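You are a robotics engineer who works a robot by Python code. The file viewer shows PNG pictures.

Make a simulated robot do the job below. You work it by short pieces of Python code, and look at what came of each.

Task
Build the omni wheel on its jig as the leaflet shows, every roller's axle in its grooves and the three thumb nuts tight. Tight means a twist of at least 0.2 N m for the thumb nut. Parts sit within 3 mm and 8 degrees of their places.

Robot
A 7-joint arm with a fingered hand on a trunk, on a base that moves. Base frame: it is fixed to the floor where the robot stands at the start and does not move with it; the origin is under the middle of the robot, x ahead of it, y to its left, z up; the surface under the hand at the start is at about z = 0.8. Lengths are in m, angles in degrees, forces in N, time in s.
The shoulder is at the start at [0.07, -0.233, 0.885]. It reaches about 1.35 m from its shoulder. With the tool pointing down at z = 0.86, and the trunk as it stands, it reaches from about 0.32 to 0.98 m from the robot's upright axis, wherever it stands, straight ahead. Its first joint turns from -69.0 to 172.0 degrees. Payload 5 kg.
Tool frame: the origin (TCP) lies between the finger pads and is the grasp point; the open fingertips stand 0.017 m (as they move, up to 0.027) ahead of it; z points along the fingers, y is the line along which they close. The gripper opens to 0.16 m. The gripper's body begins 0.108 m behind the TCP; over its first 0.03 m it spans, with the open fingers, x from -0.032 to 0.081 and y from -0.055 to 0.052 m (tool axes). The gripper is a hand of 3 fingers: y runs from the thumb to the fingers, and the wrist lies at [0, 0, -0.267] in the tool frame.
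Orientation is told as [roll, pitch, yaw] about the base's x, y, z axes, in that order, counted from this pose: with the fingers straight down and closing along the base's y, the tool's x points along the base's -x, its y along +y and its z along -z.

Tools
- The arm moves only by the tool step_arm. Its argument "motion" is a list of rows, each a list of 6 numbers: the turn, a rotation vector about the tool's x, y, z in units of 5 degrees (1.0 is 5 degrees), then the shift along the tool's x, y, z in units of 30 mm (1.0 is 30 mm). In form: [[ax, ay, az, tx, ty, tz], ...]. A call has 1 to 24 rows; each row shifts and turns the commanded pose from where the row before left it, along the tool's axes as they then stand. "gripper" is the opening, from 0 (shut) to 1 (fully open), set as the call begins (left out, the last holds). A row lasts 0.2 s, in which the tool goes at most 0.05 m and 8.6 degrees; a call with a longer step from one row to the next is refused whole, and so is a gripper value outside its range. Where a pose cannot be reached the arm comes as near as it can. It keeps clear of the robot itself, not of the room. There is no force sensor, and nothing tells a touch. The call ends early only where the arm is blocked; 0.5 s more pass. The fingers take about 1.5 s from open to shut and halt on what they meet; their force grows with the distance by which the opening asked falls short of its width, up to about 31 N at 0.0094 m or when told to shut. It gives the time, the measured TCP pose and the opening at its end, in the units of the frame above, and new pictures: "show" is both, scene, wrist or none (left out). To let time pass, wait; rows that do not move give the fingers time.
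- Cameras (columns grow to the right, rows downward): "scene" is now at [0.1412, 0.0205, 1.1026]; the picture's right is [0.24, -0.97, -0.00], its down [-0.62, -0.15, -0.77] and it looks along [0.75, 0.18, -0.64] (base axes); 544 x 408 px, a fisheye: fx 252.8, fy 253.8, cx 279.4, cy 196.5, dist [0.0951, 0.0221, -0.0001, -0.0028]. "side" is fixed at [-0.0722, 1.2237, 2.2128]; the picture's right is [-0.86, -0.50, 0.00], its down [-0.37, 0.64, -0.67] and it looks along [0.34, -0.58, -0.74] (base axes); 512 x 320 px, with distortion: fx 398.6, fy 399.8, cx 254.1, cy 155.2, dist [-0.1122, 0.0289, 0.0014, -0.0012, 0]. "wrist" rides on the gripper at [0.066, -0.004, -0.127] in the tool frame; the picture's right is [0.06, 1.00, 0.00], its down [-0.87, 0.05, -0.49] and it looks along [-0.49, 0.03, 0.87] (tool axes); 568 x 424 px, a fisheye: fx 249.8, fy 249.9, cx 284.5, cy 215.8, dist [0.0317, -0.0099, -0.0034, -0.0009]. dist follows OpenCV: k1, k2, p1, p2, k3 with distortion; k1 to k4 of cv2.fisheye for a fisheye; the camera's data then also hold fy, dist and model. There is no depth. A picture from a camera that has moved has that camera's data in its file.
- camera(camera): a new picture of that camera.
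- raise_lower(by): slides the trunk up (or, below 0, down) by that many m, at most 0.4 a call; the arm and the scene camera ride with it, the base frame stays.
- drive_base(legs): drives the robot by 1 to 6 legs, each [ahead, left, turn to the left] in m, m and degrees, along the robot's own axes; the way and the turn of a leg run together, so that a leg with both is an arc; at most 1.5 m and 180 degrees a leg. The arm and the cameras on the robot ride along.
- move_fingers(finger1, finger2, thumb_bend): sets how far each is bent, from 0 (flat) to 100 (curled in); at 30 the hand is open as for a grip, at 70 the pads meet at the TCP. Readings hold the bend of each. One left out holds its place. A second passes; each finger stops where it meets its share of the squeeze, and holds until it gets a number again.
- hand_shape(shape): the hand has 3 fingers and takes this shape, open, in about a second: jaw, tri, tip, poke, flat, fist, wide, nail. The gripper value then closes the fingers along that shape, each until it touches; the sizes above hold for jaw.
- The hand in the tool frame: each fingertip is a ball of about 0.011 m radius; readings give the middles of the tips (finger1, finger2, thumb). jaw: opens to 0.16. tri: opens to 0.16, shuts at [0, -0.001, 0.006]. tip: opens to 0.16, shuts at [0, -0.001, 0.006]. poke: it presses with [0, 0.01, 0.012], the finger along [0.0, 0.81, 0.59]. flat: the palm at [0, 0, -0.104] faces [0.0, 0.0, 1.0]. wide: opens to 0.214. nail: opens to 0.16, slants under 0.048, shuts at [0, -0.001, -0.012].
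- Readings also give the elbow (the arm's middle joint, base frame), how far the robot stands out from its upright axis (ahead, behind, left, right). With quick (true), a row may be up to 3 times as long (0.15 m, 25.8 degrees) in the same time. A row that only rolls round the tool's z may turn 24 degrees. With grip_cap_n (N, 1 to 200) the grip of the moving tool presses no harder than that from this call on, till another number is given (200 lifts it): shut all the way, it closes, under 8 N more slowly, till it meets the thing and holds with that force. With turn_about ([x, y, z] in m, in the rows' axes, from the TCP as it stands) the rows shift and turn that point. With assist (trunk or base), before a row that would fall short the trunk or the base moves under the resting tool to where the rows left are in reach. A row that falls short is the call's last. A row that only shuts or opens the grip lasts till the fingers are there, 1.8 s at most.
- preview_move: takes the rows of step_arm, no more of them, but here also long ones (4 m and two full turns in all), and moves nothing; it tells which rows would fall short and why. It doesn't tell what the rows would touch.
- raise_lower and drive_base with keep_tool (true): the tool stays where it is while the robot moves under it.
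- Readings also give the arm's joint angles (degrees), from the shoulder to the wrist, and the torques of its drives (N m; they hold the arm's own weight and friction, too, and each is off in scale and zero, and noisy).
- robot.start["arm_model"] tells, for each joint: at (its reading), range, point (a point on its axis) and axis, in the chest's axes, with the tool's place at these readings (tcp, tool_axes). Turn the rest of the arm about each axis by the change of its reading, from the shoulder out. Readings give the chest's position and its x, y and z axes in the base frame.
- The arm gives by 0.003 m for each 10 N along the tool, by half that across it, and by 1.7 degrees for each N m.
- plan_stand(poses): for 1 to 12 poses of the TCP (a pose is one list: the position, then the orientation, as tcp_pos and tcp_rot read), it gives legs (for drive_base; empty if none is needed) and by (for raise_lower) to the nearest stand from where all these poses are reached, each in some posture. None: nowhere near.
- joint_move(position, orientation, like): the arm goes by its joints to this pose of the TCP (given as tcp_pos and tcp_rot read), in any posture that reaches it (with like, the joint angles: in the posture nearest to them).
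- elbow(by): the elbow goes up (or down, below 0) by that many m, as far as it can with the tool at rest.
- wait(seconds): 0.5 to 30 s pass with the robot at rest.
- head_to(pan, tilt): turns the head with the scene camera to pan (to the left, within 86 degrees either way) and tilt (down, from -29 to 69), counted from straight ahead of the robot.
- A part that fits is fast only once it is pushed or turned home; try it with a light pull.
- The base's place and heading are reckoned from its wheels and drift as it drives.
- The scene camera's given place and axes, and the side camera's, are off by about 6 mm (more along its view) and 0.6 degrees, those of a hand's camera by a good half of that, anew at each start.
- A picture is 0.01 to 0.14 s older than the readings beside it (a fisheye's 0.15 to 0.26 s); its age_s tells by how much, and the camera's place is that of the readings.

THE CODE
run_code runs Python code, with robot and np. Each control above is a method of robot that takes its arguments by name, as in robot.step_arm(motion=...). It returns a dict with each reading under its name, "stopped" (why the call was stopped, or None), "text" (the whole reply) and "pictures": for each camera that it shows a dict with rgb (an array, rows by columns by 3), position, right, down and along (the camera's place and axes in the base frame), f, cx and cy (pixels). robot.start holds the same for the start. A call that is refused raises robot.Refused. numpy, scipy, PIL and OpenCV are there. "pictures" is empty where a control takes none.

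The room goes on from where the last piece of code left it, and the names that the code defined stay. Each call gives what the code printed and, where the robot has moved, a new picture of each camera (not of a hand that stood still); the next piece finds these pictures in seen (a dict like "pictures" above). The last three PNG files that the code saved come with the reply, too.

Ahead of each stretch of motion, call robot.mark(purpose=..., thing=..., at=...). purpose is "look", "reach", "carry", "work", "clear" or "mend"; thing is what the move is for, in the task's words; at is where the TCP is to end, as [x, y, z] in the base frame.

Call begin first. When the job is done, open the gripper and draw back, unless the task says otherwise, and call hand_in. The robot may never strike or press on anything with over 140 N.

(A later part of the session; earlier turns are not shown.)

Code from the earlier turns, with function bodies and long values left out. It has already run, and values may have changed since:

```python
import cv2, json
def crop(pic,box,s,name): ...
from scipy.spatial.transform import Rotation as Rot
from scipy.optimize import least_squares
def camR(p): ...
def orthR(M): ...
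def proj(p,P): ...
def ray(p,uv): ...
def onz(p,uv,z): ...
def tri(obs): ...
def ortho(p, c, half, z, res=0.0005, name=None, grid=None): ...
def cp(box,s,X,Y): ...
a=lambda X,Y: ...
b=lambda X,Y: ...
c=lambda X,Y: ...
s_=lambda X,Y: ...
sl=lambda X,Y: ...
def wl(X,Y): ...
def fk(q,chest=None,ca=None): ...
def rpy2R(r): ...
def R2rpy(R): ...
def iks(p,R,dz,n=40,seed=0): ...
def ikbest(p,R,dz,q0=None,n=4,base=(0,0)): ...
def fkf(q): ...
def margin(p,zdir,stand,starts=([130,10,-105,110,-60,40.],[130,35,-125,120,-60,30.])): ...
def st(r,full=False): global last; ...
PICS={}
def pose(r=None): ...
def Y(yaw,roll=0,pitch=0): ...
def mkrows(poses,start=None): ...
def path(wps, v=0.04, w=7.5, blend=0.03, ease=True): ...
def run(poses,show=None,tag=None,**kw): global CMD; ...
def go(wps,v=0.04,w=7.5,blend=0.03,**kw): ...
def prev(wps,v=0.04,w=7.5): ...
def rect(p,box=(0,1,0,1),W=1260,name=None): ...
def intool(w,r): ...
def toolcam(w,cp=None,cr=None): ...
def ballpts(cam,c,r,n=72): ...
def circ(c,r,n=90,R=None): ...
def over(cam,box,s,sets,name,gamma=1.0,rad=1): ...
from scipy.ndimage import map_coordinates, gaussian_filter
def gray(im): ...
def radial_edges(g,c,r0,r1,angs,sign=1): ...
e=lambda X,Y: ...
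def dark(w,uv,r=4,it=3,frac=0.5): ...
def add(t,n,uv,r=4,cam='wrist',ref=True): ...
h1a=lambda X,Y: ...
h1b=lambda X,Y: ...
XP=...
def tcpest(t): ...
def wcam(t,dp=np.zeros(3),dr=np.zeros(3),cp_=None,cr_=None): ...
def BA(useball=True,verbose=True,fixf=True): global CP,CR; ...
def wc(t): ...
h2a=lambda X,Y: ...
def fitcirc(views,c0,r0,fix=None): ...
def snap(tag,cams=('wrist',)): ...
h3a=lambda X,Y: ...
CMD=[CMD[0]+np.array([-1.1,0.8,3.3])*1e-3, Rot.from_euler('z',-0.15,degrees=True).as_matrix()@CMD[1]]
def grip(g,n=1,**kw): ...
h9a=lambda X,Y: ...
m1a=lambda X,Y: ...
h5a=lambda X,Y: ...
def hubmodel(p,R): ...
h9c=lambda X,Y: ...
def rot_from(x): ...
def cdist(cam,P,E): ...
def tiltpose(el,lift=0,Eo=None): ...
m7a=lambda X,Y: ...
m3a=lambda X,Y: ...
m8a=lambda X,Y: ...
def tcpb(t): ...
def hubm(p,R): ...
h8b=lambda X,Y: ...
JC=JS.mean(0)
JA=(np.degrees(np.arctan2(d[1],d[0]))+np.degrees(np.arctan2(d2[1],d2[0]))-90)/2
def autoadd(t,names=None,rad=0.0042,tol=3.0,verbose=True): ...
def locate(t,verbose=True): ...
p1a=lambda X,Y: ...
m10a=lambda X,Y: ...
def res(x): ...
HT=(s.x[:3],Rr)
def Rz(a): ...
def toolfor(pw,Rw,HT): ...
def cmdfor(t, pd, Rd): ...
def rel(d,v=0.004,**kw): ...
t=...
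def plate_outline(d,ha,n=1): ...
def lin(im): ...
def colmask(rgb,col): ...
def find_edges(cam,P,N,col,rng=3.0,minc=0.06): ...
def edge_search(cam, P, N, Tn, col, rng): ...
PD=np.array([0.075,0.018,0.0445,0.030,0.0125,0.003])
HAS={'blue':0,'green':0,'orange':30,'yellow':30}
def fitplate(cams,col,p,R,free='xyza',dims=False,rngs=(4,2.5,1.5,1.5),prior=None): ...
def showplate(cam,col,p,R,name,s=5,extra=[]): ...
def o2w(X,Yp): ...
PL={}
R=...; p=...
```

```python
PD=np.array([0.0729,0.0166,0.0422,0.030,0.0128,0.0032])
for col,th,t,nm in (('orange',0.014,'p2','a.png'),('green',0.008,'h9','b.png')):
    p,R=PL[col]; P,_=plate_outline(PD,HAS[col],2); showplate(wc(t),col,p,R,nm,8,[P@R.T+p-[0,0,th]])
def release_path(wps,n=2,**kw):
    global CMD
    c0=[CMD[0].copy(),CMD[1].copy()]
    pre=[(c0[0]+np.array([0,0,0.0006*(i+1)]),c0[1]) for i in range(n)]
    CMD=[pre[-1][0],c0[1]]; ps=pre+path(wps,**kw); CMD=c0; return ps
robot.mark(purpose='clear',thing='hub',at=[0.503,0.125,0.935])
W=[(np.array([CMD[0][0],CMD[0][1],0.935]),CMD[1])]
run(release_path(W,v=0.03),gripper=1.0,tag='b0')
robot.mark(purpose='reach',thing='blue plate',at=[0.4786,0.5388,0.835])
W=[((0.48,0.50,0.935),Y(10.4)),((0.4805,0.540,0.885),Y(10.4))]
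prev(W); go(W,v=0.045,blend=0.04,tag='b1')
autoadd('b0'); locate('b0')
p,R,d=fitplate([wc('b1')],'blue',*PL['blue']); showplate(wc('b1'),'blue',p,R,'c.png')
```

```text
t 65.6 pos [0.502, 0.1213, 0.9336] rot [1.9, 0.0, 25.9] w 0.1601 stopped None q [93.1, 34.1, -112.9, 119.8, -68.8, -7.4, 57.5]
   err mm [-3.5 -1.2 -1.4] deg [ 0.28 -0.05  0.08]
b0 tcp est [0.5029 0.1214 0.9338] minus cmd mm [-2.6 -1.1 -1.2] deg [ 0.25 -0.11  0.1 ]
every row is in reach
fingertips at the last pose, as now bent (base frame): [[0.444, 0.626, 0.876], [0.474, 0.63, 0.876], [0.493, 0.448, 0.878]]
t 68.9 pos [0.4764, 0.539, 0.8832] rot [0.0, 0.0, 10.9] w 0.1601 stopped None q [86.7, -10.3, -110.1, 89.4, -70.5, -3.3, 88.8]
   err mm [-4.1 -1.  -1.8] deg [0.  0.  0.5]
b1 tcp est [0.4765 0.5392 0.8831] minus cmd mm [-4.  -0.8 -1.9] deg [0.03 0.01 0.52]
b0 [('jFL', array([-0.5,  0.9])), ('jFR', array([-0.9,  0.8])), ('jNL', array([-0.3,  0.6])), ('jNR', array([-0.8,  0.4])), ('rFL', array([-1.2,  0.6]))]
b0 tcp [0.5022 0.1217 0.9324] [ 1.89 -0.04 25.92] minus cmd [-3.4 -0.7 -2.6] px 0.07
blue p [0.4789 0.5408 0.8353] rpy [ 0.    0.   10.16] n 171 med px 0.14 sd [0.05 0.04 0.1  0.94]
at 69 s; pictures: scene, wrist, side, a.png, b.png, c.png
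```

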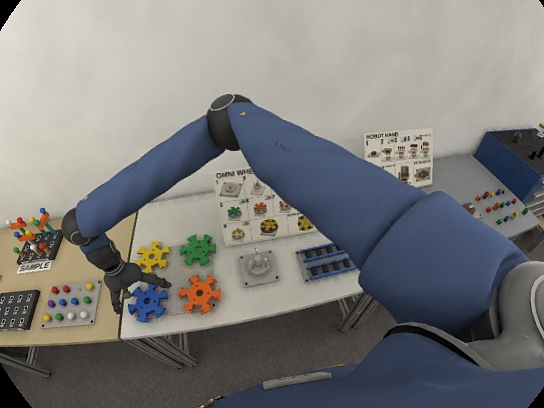

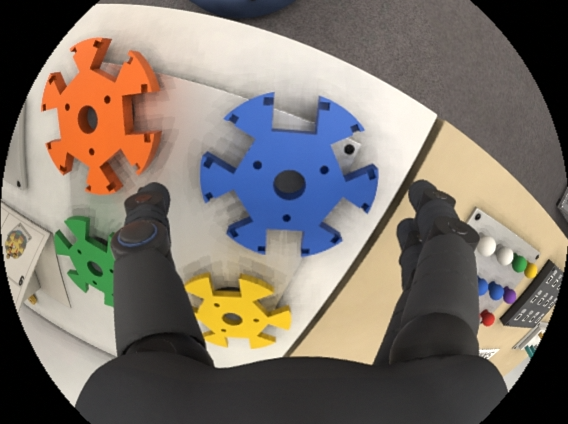

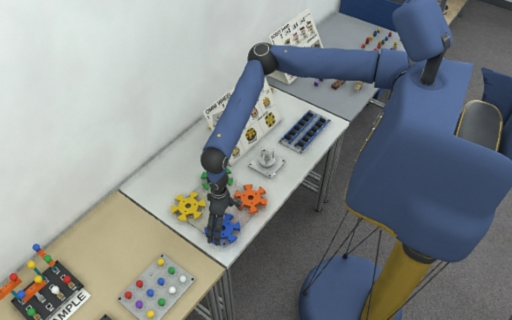

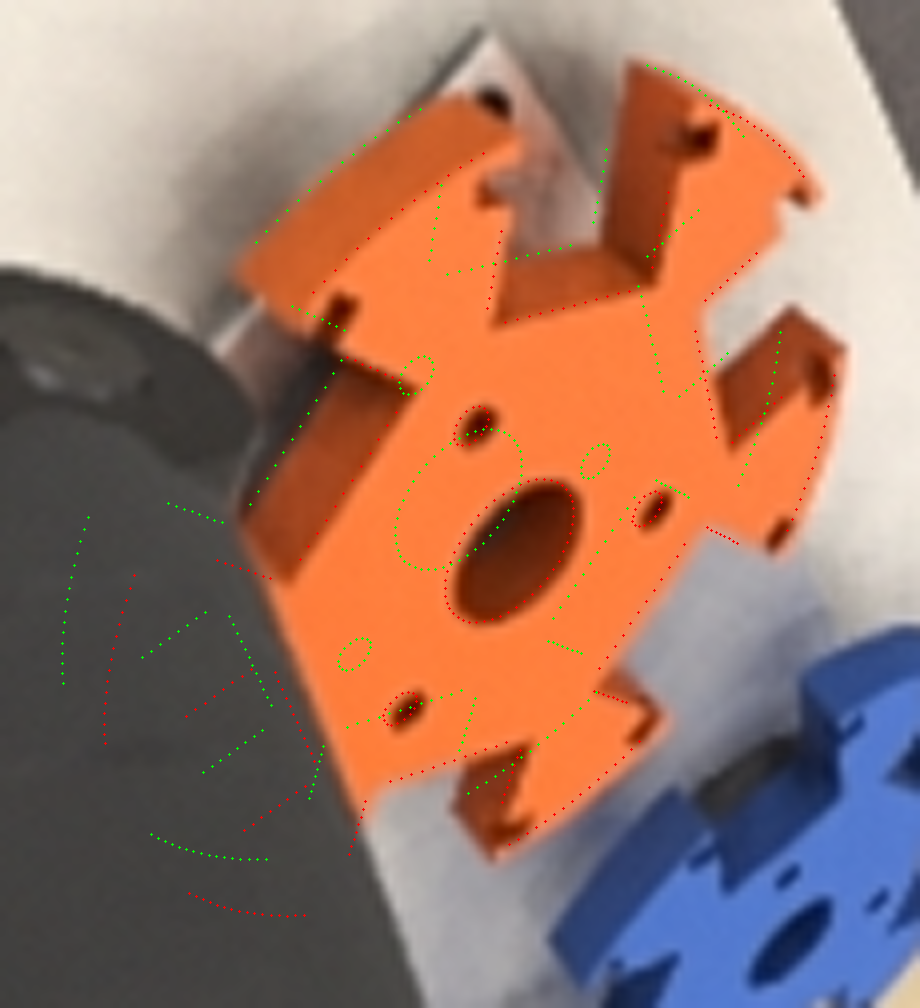

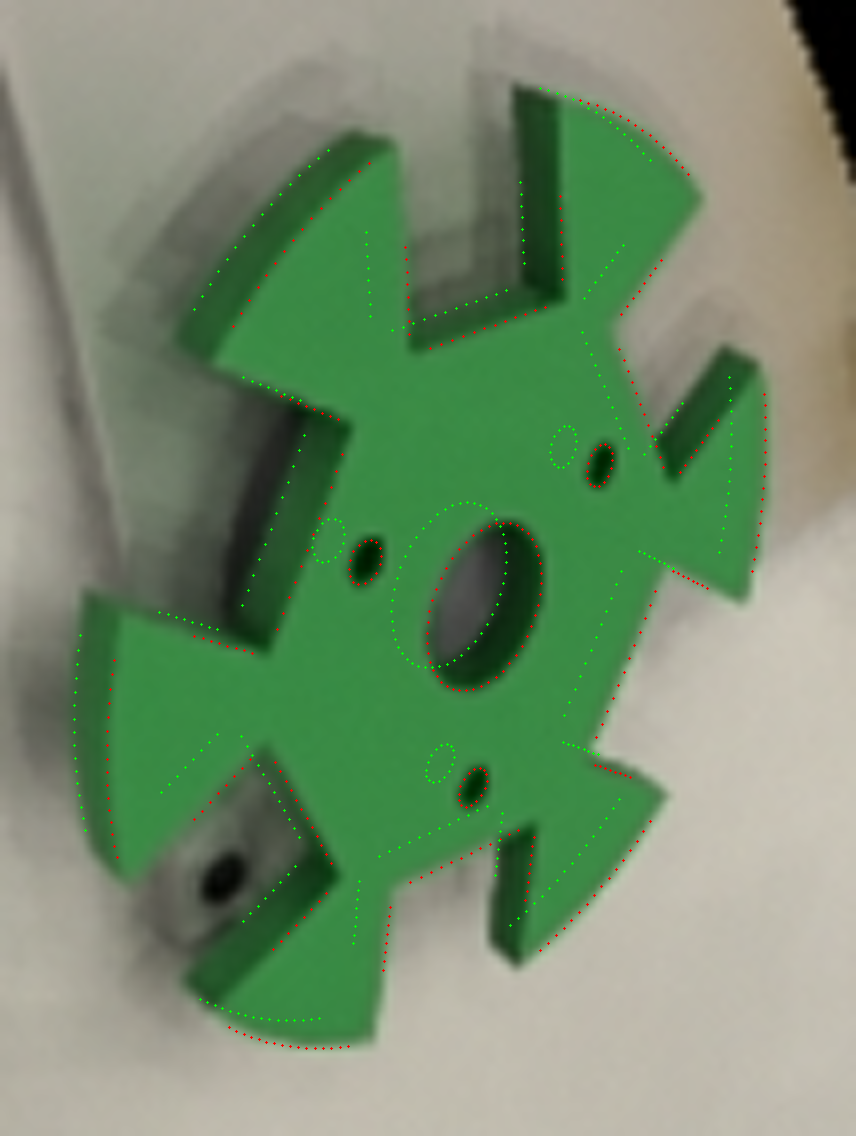

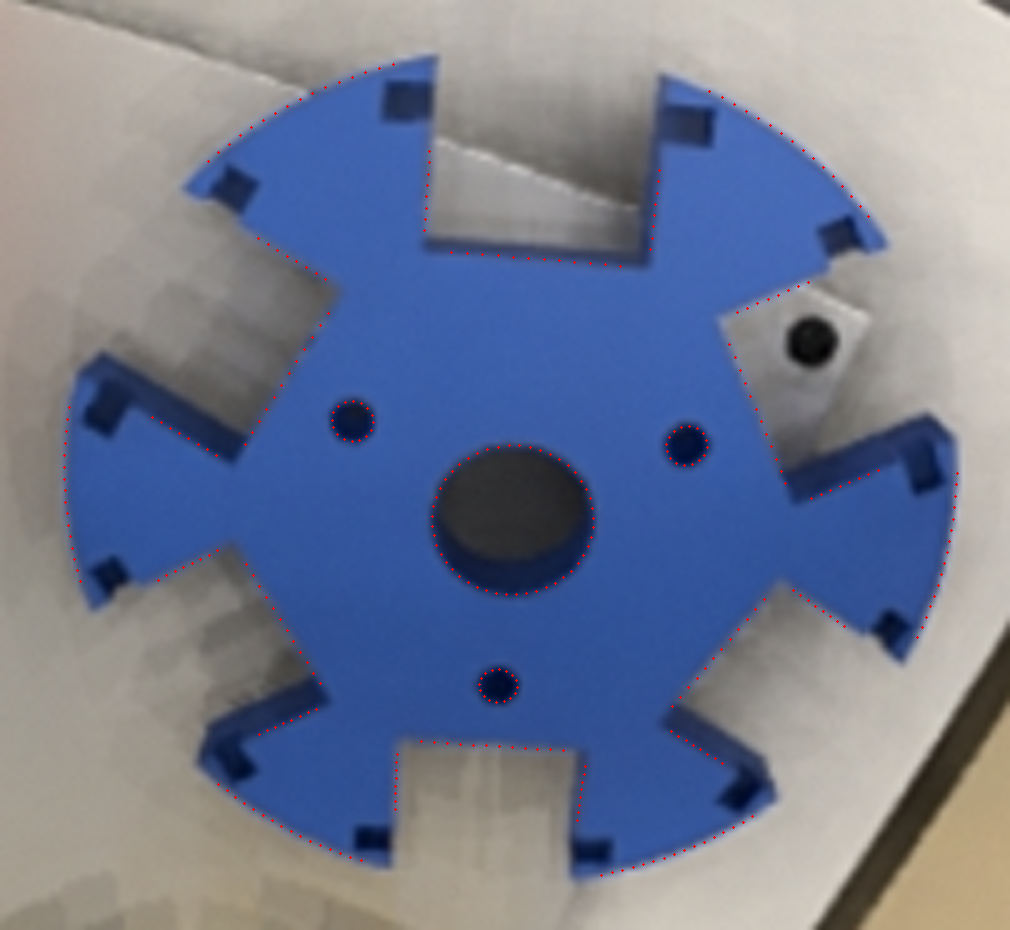

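```python
PL['blue']=(p,R)
TH={'blue':0.0135,'orange':0.0135,'green':0.008,'yellow':0.008}
def yawof(R): return np.degrees(np.arctan2(R[1,0],R[0,0]))
Rd=Y(yawof(R)); pd=p+[0,0,-0.0072+0.0056]-Rd[:,1]*0.0005
go([cmdfor('b1',pd,Rd)],v=0.02,tag='b2')
pt,Rt,_=fitplate([toolcam(PICS['b2']['wrist'])],'blue',Rd.T@(p-pd),Rd.T@R,free='xyza')
cam=wc('b0'); over(cam,(220,110,370,260),8,hubm(np.array([JC[0],JC[1],0.8228]),Rz(JA))[0],'a.png',0.9);
```

```text
t 70.1 pos [0.4793, 0.5398, 0.8317] rot [-0.3, -0.1, 9.9] w 0.1601 stopped None q [83.1, -11.2, -112.6, 85.7, -68.7, -5.6, 87.2]
   err mm [-3.7 -1.2 -3.9] deg [-0.25 -0.14  0.26]
b2 tcp est [0.4795 0.5397 0.8322] minus cmd mm [-3.4 -1.3 -3.4] deg [-0.25 -0.12  0.22]
blue p [0.001  0.0009 0.0008] rpy [180.     0.   179.88] n 171 med px 0.18 sd [0.04 0.03 0.07 0.89]
at 70 s; pictures: scene, wrist, side, a.png
```

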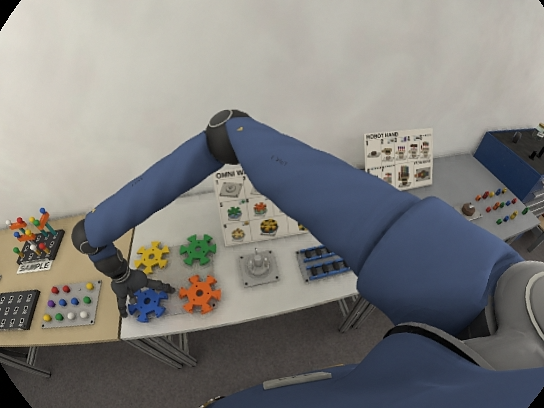

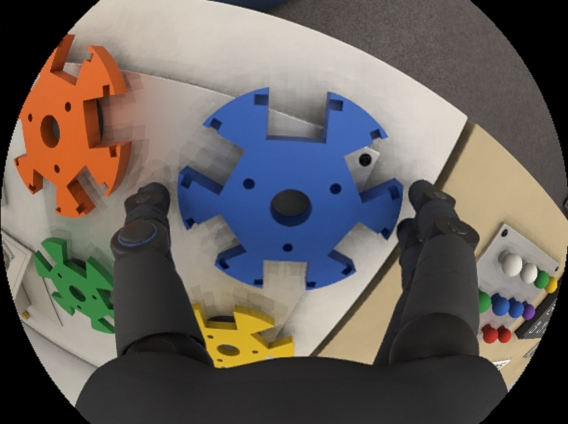

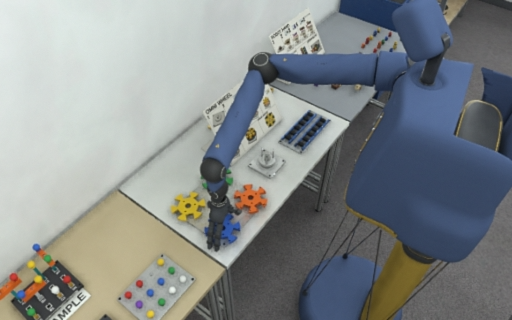

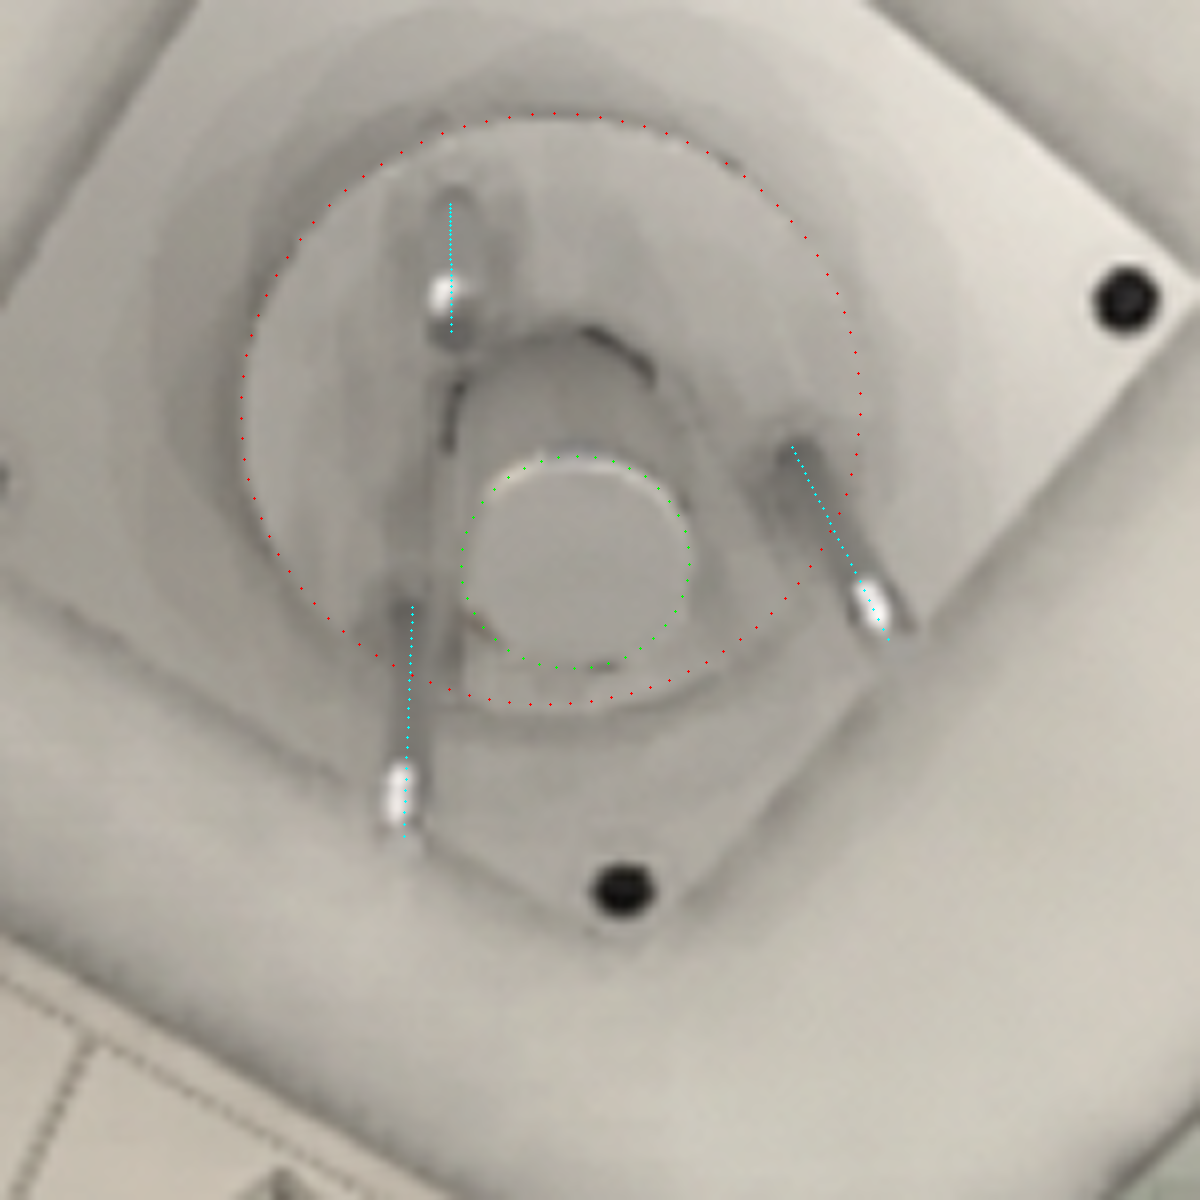

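```python
run([(CMD[0]+[0,0,-0.0015],CMD[1])]*6,gripper=0.0,tag='b3'); print(last['fingertips'])
pt,Rt,_=fitplate([toolcam(PICS['b3']['wrist'])],'blue',pt,Rt,free='xyzrpa')
assert 0.13<last['grip_width']<0.15
robot.mark(purpose='carry',thing='blue plate',at=[0.500,0.126,0.845])
pd,Rd=toolfor([JC[0],JC[1],0.8928+0.0135+0.012],Rz(JA),(pt,Rt))
OFF=np.array([-2.6,-0.8,-1.2])*1e-3
W=[(CMD[0]+[0,0,0.03],CMD[1]),((0.487,0.45,0.925),Y(7)),(pd-OFF+[0,0.06,0.005],Rd),(pd-OFF,Rd)]
go(W,v=0.04,blend=0.03,tag='b4'); print(last['fingertips'])
pt,Rt,_=fitplate([toolcam(PICS['b4']['wrist'])],'blue',pt,Rt,free='xyzrpa'); autoadd('b4'); locate('b4')
showplate(toolcam(PICS['b4']['wrist']),'blue',pt,Rt,'a.png')
```

```text
t 71.6 pos [0.4783, 0.5395, 0.8315] rot [-0.3, -0.2, 9.9] w 0.1384 stopped None q [83.1, -11.2, -112.6, 85.6, -68.6, -5.7, 87.2]
   err mm [-4.7 -1.5 -2.6] deg [-0.23 -0.23  0.26]
b3 tcp est [0.4795 0.5397 0.832 ] minus cmd mm [-3.5 -1.3 -2.2] deg [-0.23 -0.24  0.24]
[[0.0146, 0.0785, 0.0056], [-0.0149, 0.0786, 0.0068], [0.0001, -0.081, 0.0058]]
blue p [ 0.0016 -0.0001 -0.0035] rpy [-179.71   -0.14  179.78] n 158 med px 0.22 sd [0.04 0.04 0.09 1.98 1.74 1.11] 
t 74.7 pos [0.5021, 0.1259, 0.9141] rot [-0.3, -0.1, -6.2] w 0.1375 stopped None q [95.6, 30.9, -117.3, 119.6, -66.8, -7.8, 92.1]
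   err mm [-2.3 -0.6 -1.9] deg [-0.01  0.04  0.63]
b4 tcp est [0.5028 0.1261 0.9143] minus cmd mm [-1.6 -0.4 -1.7] deg [-0.03  0.02  0.62]
[[0.0146, 0.0785, 0.0056], [-0.0149, 0.0786, 0.0068], [0.0001, -0.081, 0.0058]]
blue p [ 0.0015  0.0002 -0.0032] rpy [-179.85    0.    179.8 ] n 166 med px 0.28 sd [0.04 0.04 0.09 2.07 1.83 1.1 ] 
b4 [('rFL', array([-0.5,  0.2])), ('rNL', array([-0.2,  0.3]))]
b4 tcp [0.5025 0.1266 0.9143] [-0.31 -0.09 -6.13] minus cmd [-1.9  0.1 -1.7] px 0.11
at 75 s; pictures: scene, wrist, side, a.png
```

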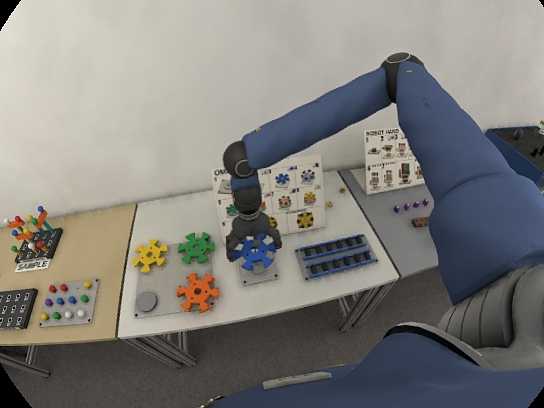

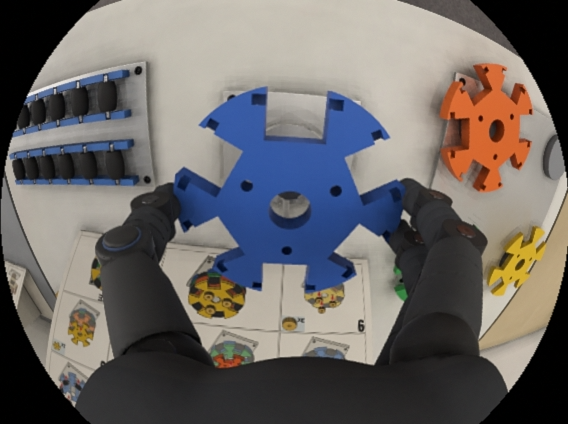

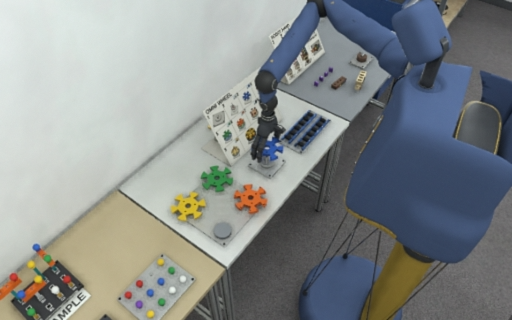

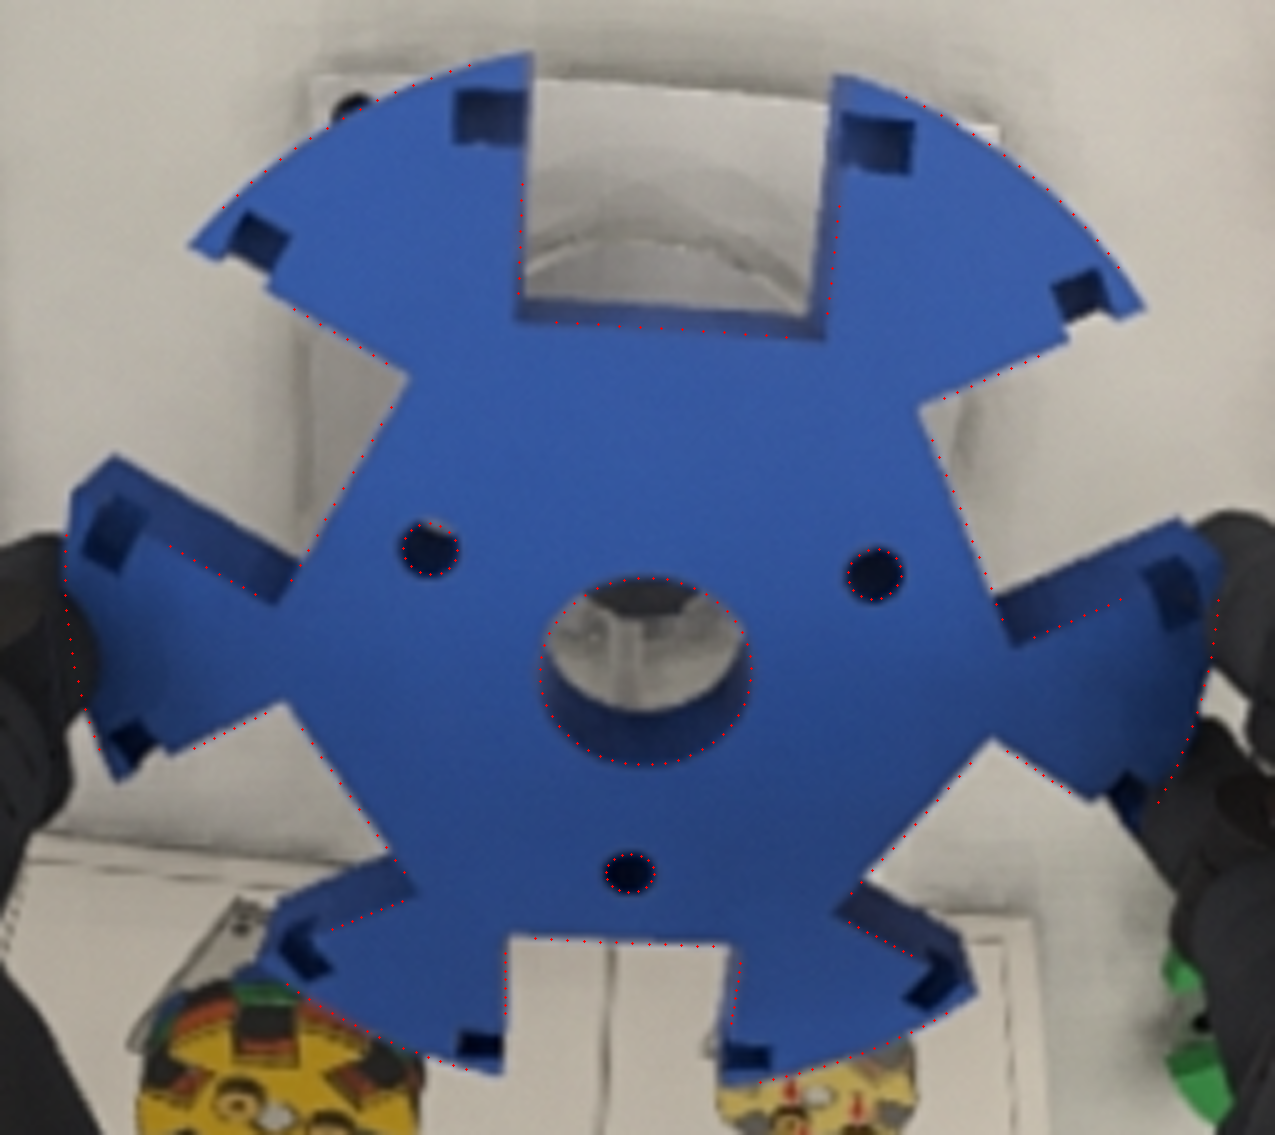

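```python
for t in ('b2','b3','b4'):
    cam=toolcam(PICS[t]['wrist'])
    us=[dark(cam,q,8,5) for q in ([246,186],[335.5,191],[286.5,251])]
    print(t,np.round(us,2).tolist())
    fitplate([cam],'blue',pt,Rt,free='xyzrpa',rngs=(3,2.5,2,1.5,1.5,1.2,1.2))
    fitplate([cam],'blue',pt,Rt,free='xyrpa',dims=True,rngs=(3,2.5,2,1.5,1.5,1.2,1.2))
a_=PICS['b2']['wrist']['rgb'];b_=PICS['b4']['wrist']['rgb']
mix=np.dstack([colmask(a_,'blue')*255,colmask(b_,'blue')*255,colmask(PICS['b3']['wrist']['rgb'],'blue')*255]).astype(np.uint8); crop(mix,(160,70,420,305),5,'a.png')
```

```text
b2 [[248.39, 183.45], [335.14, 188.44], [287.25, 247.27]]
blue p [0.001  0.0008 0.0008] rpy [-179.68    0.05  179.77] n 171 med px 0.16 sd [0.04 0.04 0.07 1.5  1.67 0.85] 
blue p [ 0.0032  0.0005 -0.0032] rpy [-179.61    0.15  179.73] n 170 med px 0.11 sd [0.03 0.03 1.41 1.46 0.75 0.04] ('dims', array([0.0707, 0.0163, 0.0408, 0.0292, 0.0126, 0.0034]))
b3 [[245.79, 185.3], [335.1, 190.37], [286.05, 250.21]]
blue p [ 0.0016 -0.0001 -0.0035] rpy [-179.66   -0.15  179.73] n 158 med px 0.24 sd [0.04 0.04 0.09 2.02 1.76 1.19] 
blue p [ 0.0015 -0.0001 -0.0032] rpy [-179.63   -0.1   179.72] n 158 med px 0.1 sd [0.03 0.03 1.69 1.53 0.79 0.05] ('dims', array([0.0731, 0.0168, 0.0422, 0.0301, 0.013 , 0.0035]))
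b4 [[246.14, 185.87], [335.5, 190.66], [286.31, 250.19]]
blue p [ 0.0015  0.0002 -0.0032] rpy [-179.82   -0.02  179.79] n 166 med px 0.29 sd [0.04 0.04 0.09 2.04 1.82 1.11] 
blue p [ 0.0014  0.0001 -0.0032] rpy [-179.69   -0.07  179.76] n 166 med px 0.12 sd [0.03 0.03 1.74 1.5  0.85 0.05] ('dims', array([0.073 , 0.0168, 0.042 , 0.03  , 0.013 , 0.0035]))
at 75 s; pictures: a.png
```

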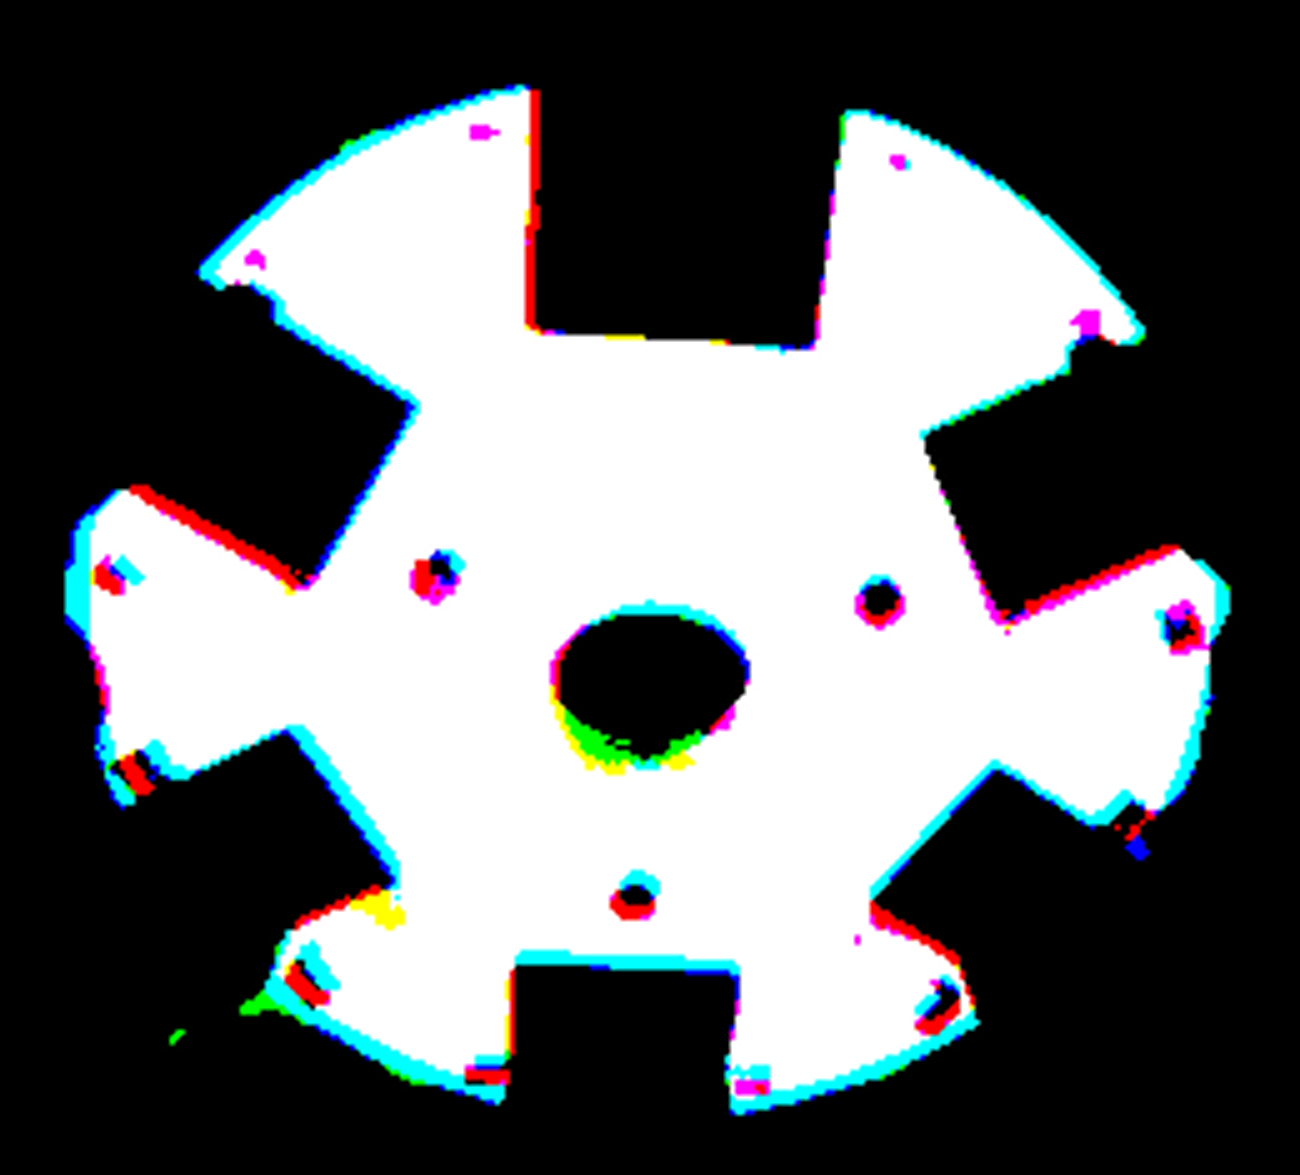

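```python
def shift(a,b):
    fl=cv2.calcOpticalFlowFarneback(cv2.cvtColor(a,cv2.COLOR_RGB2GRAY),cv2.cvtColor(b,cv2.COLOR_RGB2GRAY),None,0.5,2,21,3,7,1.5,0)
    g=cv2.GaussianBlur(gray(a),(0,0),1); m=np.hypot(*np.gradient(g))>8
    return np.round(np.percentile(np.linalg.norm(fl[m],axis=1),[50,90]),2)
q=robot.camera(camera='wrist')['pictures']['wrist']
print(shift(PICS['b4']['wrist']['rgb'],q['rgb']),shift(seen['wrist']['rgb'],q['rgb']),q['age_s'],[(t,PICS[t]['wrist']['age_s']) for t in ('b1','b2','b3','b4')])
for t in ('b2','b3'):
    print(t); fitplate([wc(t)],'orange',*PL['orange']); fitplate([wc(t)],'yellow',*PL['yellow'])
for t in ('b1','b4'):
    print(t); fitplate([wc(t)],'orange',*PL['orange']); fitplate([wc(t)],'yellow',*PL['yellow'])
```

```text
[0.01 0.03] [0.01 0.03] 0.208 [('b1', 0.209), ('b2', 0.196), ('b3', 0.184), ('b4', 0.208)]
b2
orange p [0.4556 0.3518 0.8312] rpy [  0.     0.   -20.01] n 140 med px 0.15 sd [0.06 0.12 0.12 1.28] 
yellow p [0.666  0.5173 0.8272] rpy [  0.   0. -46.] n 91 med px 0.1 sd [0.45 0.08 0.28 2.4 ] 
b3
orange p [0.4549 0.3524 0.8353] rpy [  0.     0.   -19.92] n 133 med px 0.17 sd [0.07 0.13 0.12 1.41] 
yellow p [0.6654 0.5182 0.8309] rpy [  0.     0.   -45.86] n 88 med px 0.09 sd [0.45 0.08 0.27 2.4 ] 
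b1
orange p [0.4566 0.352  0.8345] rpy [  0.     0.   -19.91] n 180 med px 0.13 sd [0.05 0.11 0.13 1.12] 
yellow p [0.6671 0.5181 0.8304] rpy [  0.     0.   -45.85] n 161 med px 0.11 sd [0.27 0.06 0.21 1.7 ] 
b4
orange p [0.4558 0.3535 0.8344] rpy [  0.     0.   -19.55] n 180 med px 0.09 sd [0.05 0.18 0.19 1.28] 
yellow p [0.6663 0.5197 0.8296] rpy [  0.     0.   -45.56] n 180 med px 0.09 sd [0.4  0.65 0.38 2.52]
at 75 s; pictures: none, as the robot has not moved
```

```python
_run0=run
def run(poses,show=None,tag=None,settle=2,**kw):
    poses=list(poses)
    if tag and settle: poses=poses+[poses[-1]]*settle
    return _run0(poses,show=show,tag=tag,**kw)
PD=np.array([0.0730,0.0168,0.0421,0.030,0.0130,0.0035])
pt,Rt,_=fitplate([toolcam(PICS['b4']['wrist'])],'blue',pt,Rt,free='xyzrpa')
JS=np.array([XP[n] for n in ('jFL','jFR','jNR','jNL')]); print(JS.mean(0))
def world(t,HT):
    p,R=tcpb(t); pw=p+R@HT[0]; Rw=R@HT[1]; e_=Rot.from_matrix(Rw).as_euler('xyz',degrees=True)
    print('part at',pw,'d mm',np.round((pw-JC)[:2]*1e3,2),'rpy',np.round(e_,2),'dyaw',round((e_[2]-JA+15)%30-15,2)); return pw,Rw
world('b4',(pt,Rt))
pd,Rd=toolfor([JC[0],JC[1],0.8928+0.0135+0.003],Rz(JA-0.2),(pt,Rt))
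go([cmdfor('b4',pd,Rd)],v=0.006,w=2,tag='b5'); autoadd('b5'); locate('b5')
pt,Rt,_=fitplate([toolcam(PICS['b5']['wrist'])],'blue',pt,Rt,free='xyzrpa'); world('b5',(pt,Rt))
def sq(c,h,z,a):
    t=np.linspace(-h,h,40); P=np.vstack([np.c_[t,t*0+h],np.c_[t,t*0-h],np.c_[t*0+h,t],np.c_[t*0-h,t]]); return np.c_[P,0*P[:,0]]@Rz(a).T+[c[0],c[1],z]
HUBM=hubm(np.array([JC[0],JC[1],0.8228]),Rz(JA))[0]
over(wc('b5'),(180,70,410,300),6,HUBM+[sq(JC,0.064,0.811,JA)],'a.png',0.9);
```

```text
blue p [ 0.0014  0.0001 -0.0031] rpy [-179.68   -0.08  179.75] n 166 med px 0.15 sd [0.04 0.03 0.08 1.86 1.5  0.88] 
[0.5003 0.1258 0.8126]
part at [0.5011 0.1269 0.9174] d mm [0.92 1.08] rpy [ 0.02 -0.01 -5.89] dyaw 0.72
t 75.8 pos [0.5013, 0.1241, 0.9068] rot [-0.3, -0.1, -7.5] w 0.1375 stopped None q [94.8, 31.1, -117.4, 119.4, -66.5, -8.6, 92.9]
   err mm [-2.2 -1.3 -1.1] deg [0.01 0.03 0.24]
b5 tcp est [0.5014 0.1236 0.9071] minus cmd mm [-2.1 -1.7 -0.8] deg [ 0.   -0.01  0.26]
b5 [('rFL', array([-1.5,  0.2])), ('rNL', array([-1.3,  0.1]))]
b5 tcp [0.5014 0.1249 0.9063] [-0.27 -0.12 -7.41] minus cmd [-2.1 -0.5 -1.5] px 0.12
blue p [ 0.0014  0.0002 -0.0031] rpy [-179.59    0.24  179.7 ] n 166 med px 0.14 sd [0.04 0.03 0.08 1.95 1.71 0.9 ] 
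part at [0.5001 0.1253 0.9094] d mm [-0.14 -0.51] rpy [ 0.15 -0.36 -7.11] dyaw -0.5
at 76 s; pictures: scene, wrist, side, a.png
```

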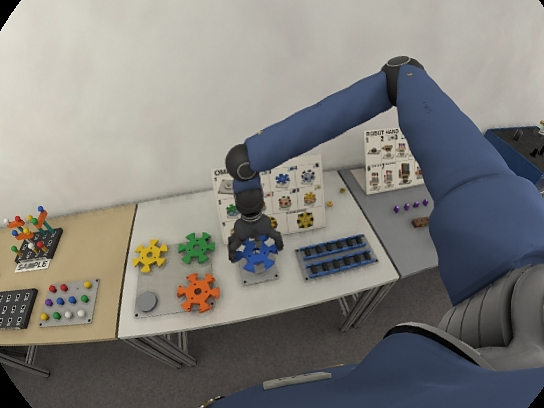

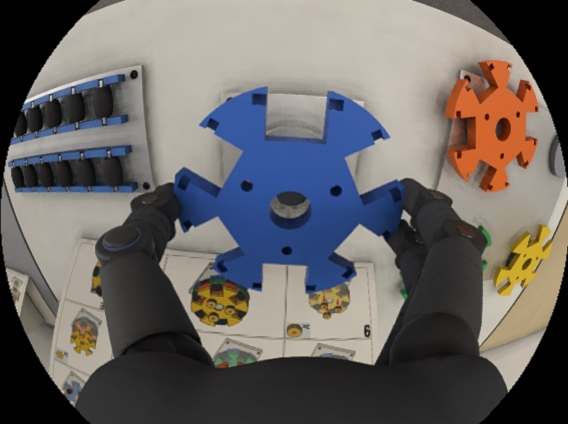

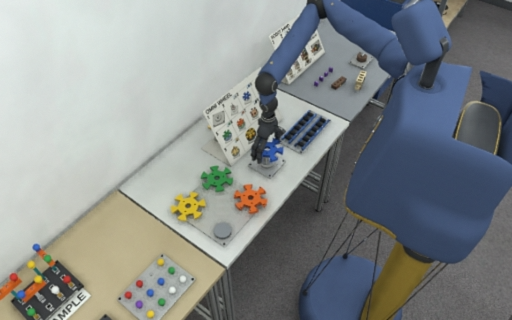

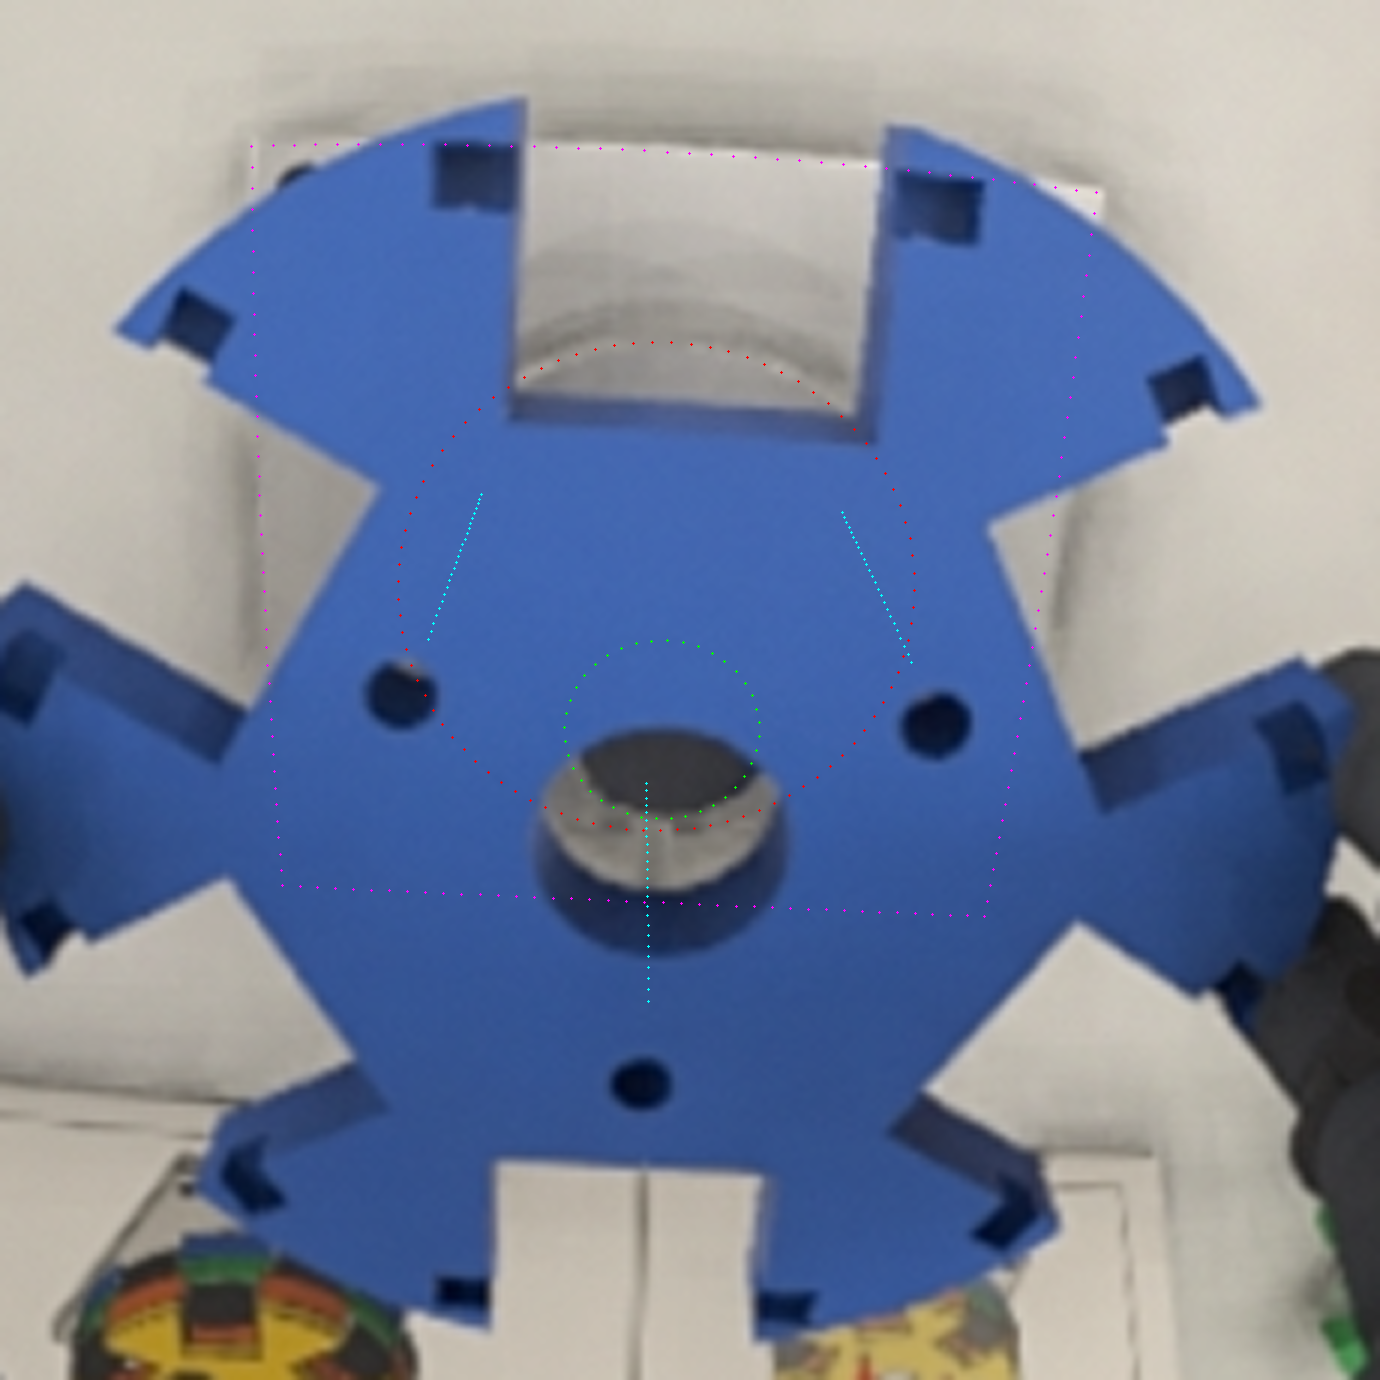

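```python
def chk(t,col,show=None):
    global pt,Rt
    autoadd(t,verbose=False); locate(t); pt,Rt,_=fitplate([toolcam(PICS[t]['wrist'])],col,pt,Rt,free='xyzrpa')
    pw,Rw=world(t,(pt,Rt)); print('  torques',last['joint torques'])
    if show: over(wc(t),(170,70,420,305),5,HUBM,show,0.9)
    return pw,Rw
rel([0.0001,0.0004,-0.009],v=0.004,tag='b6'); pw,Rw=chk('b6','blue')
if pw[2]<0.9025:
    rel([0,0,-0.018],v=0.007,tag='b7'); pw,Rw=chk('b7','blue','a.png')
```

```text
t 77.9 pos [0.5002, 0.1258, 0.8978] rot [-0.3, -0.1, -7.5] w 0.1376 stopped None q [94.1, 30.9, -117.6, 118.9, -66.2, -9.3, 92.7]
   err mm [-3.4  0.  -1.1] deg [0.01 0.03 0.24]
b6 tcp est [0.5004 0.1258 0.8976] minus cmd mm [-3.2  0.  -1.3] deg [-0.03  0.05  0.23]
b6 tcp [0.5017 0.1259 0.8973] [-0.33 -0.1  -7.46] minus cmd [-1.9  0.2 -1.6] px 0.03
blue p [ 0.0014  0.0002 -0.003 ] rpy [-179.64    0.03  179.72] n 160 med px 0.12 sd [0.04 0.03 0.07 1.82 1.52 0.87] 
part at [0.5003 0.1263 0.9004] d mm [0.11 0.5 ] rpy [ 0.03 -0.13 -7.18] dyaw -0.58
  torques [42.92, 0.07, 21.93, 1.1, -0.29, -0.15, 0.24]
t 79.1 pos [0.5001, 0.1253, 0.8792] rot [-0.3, -0.1, -7.5] w 0.1376 stopped None q [92.5, 30.7, -118.0, 117.9, -65.6, -10.5, 91.8]
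   err mm [-3.5 -0.5 -1.7] deg [0.01 0.03 0.24]
b7 tcp est [0.5013 0.1247 0.8798] minus cmd mm [-2.3 -1.  -1. ] deg [-0.04 -0.01  0.24]
b7 tcp [0.5013 0.1255 0.8793] [-0.32 -0.16 -7.54] minus cmd [-2.3 -0.2 -1.6] px 0.03
blue p [ 0.0014  0.0002 -0.003 ] rpy [-179.74    0.02  179.76] n 157 med px 0.16 sd [0.04 0.04 0.08 1.81 1.54 0.92] 
part at [0.4999 0.1259 0.8823] d mm [-0.25  0.14] rpy [-0.06 -0.18 -7.3 ] dyaw -0.69
  torques [44.19, 0.82, 21.48, 0.4, 0.19, -0.05, 0.22]
at 79 s; pictures: scene, wrist, side, a.png
```

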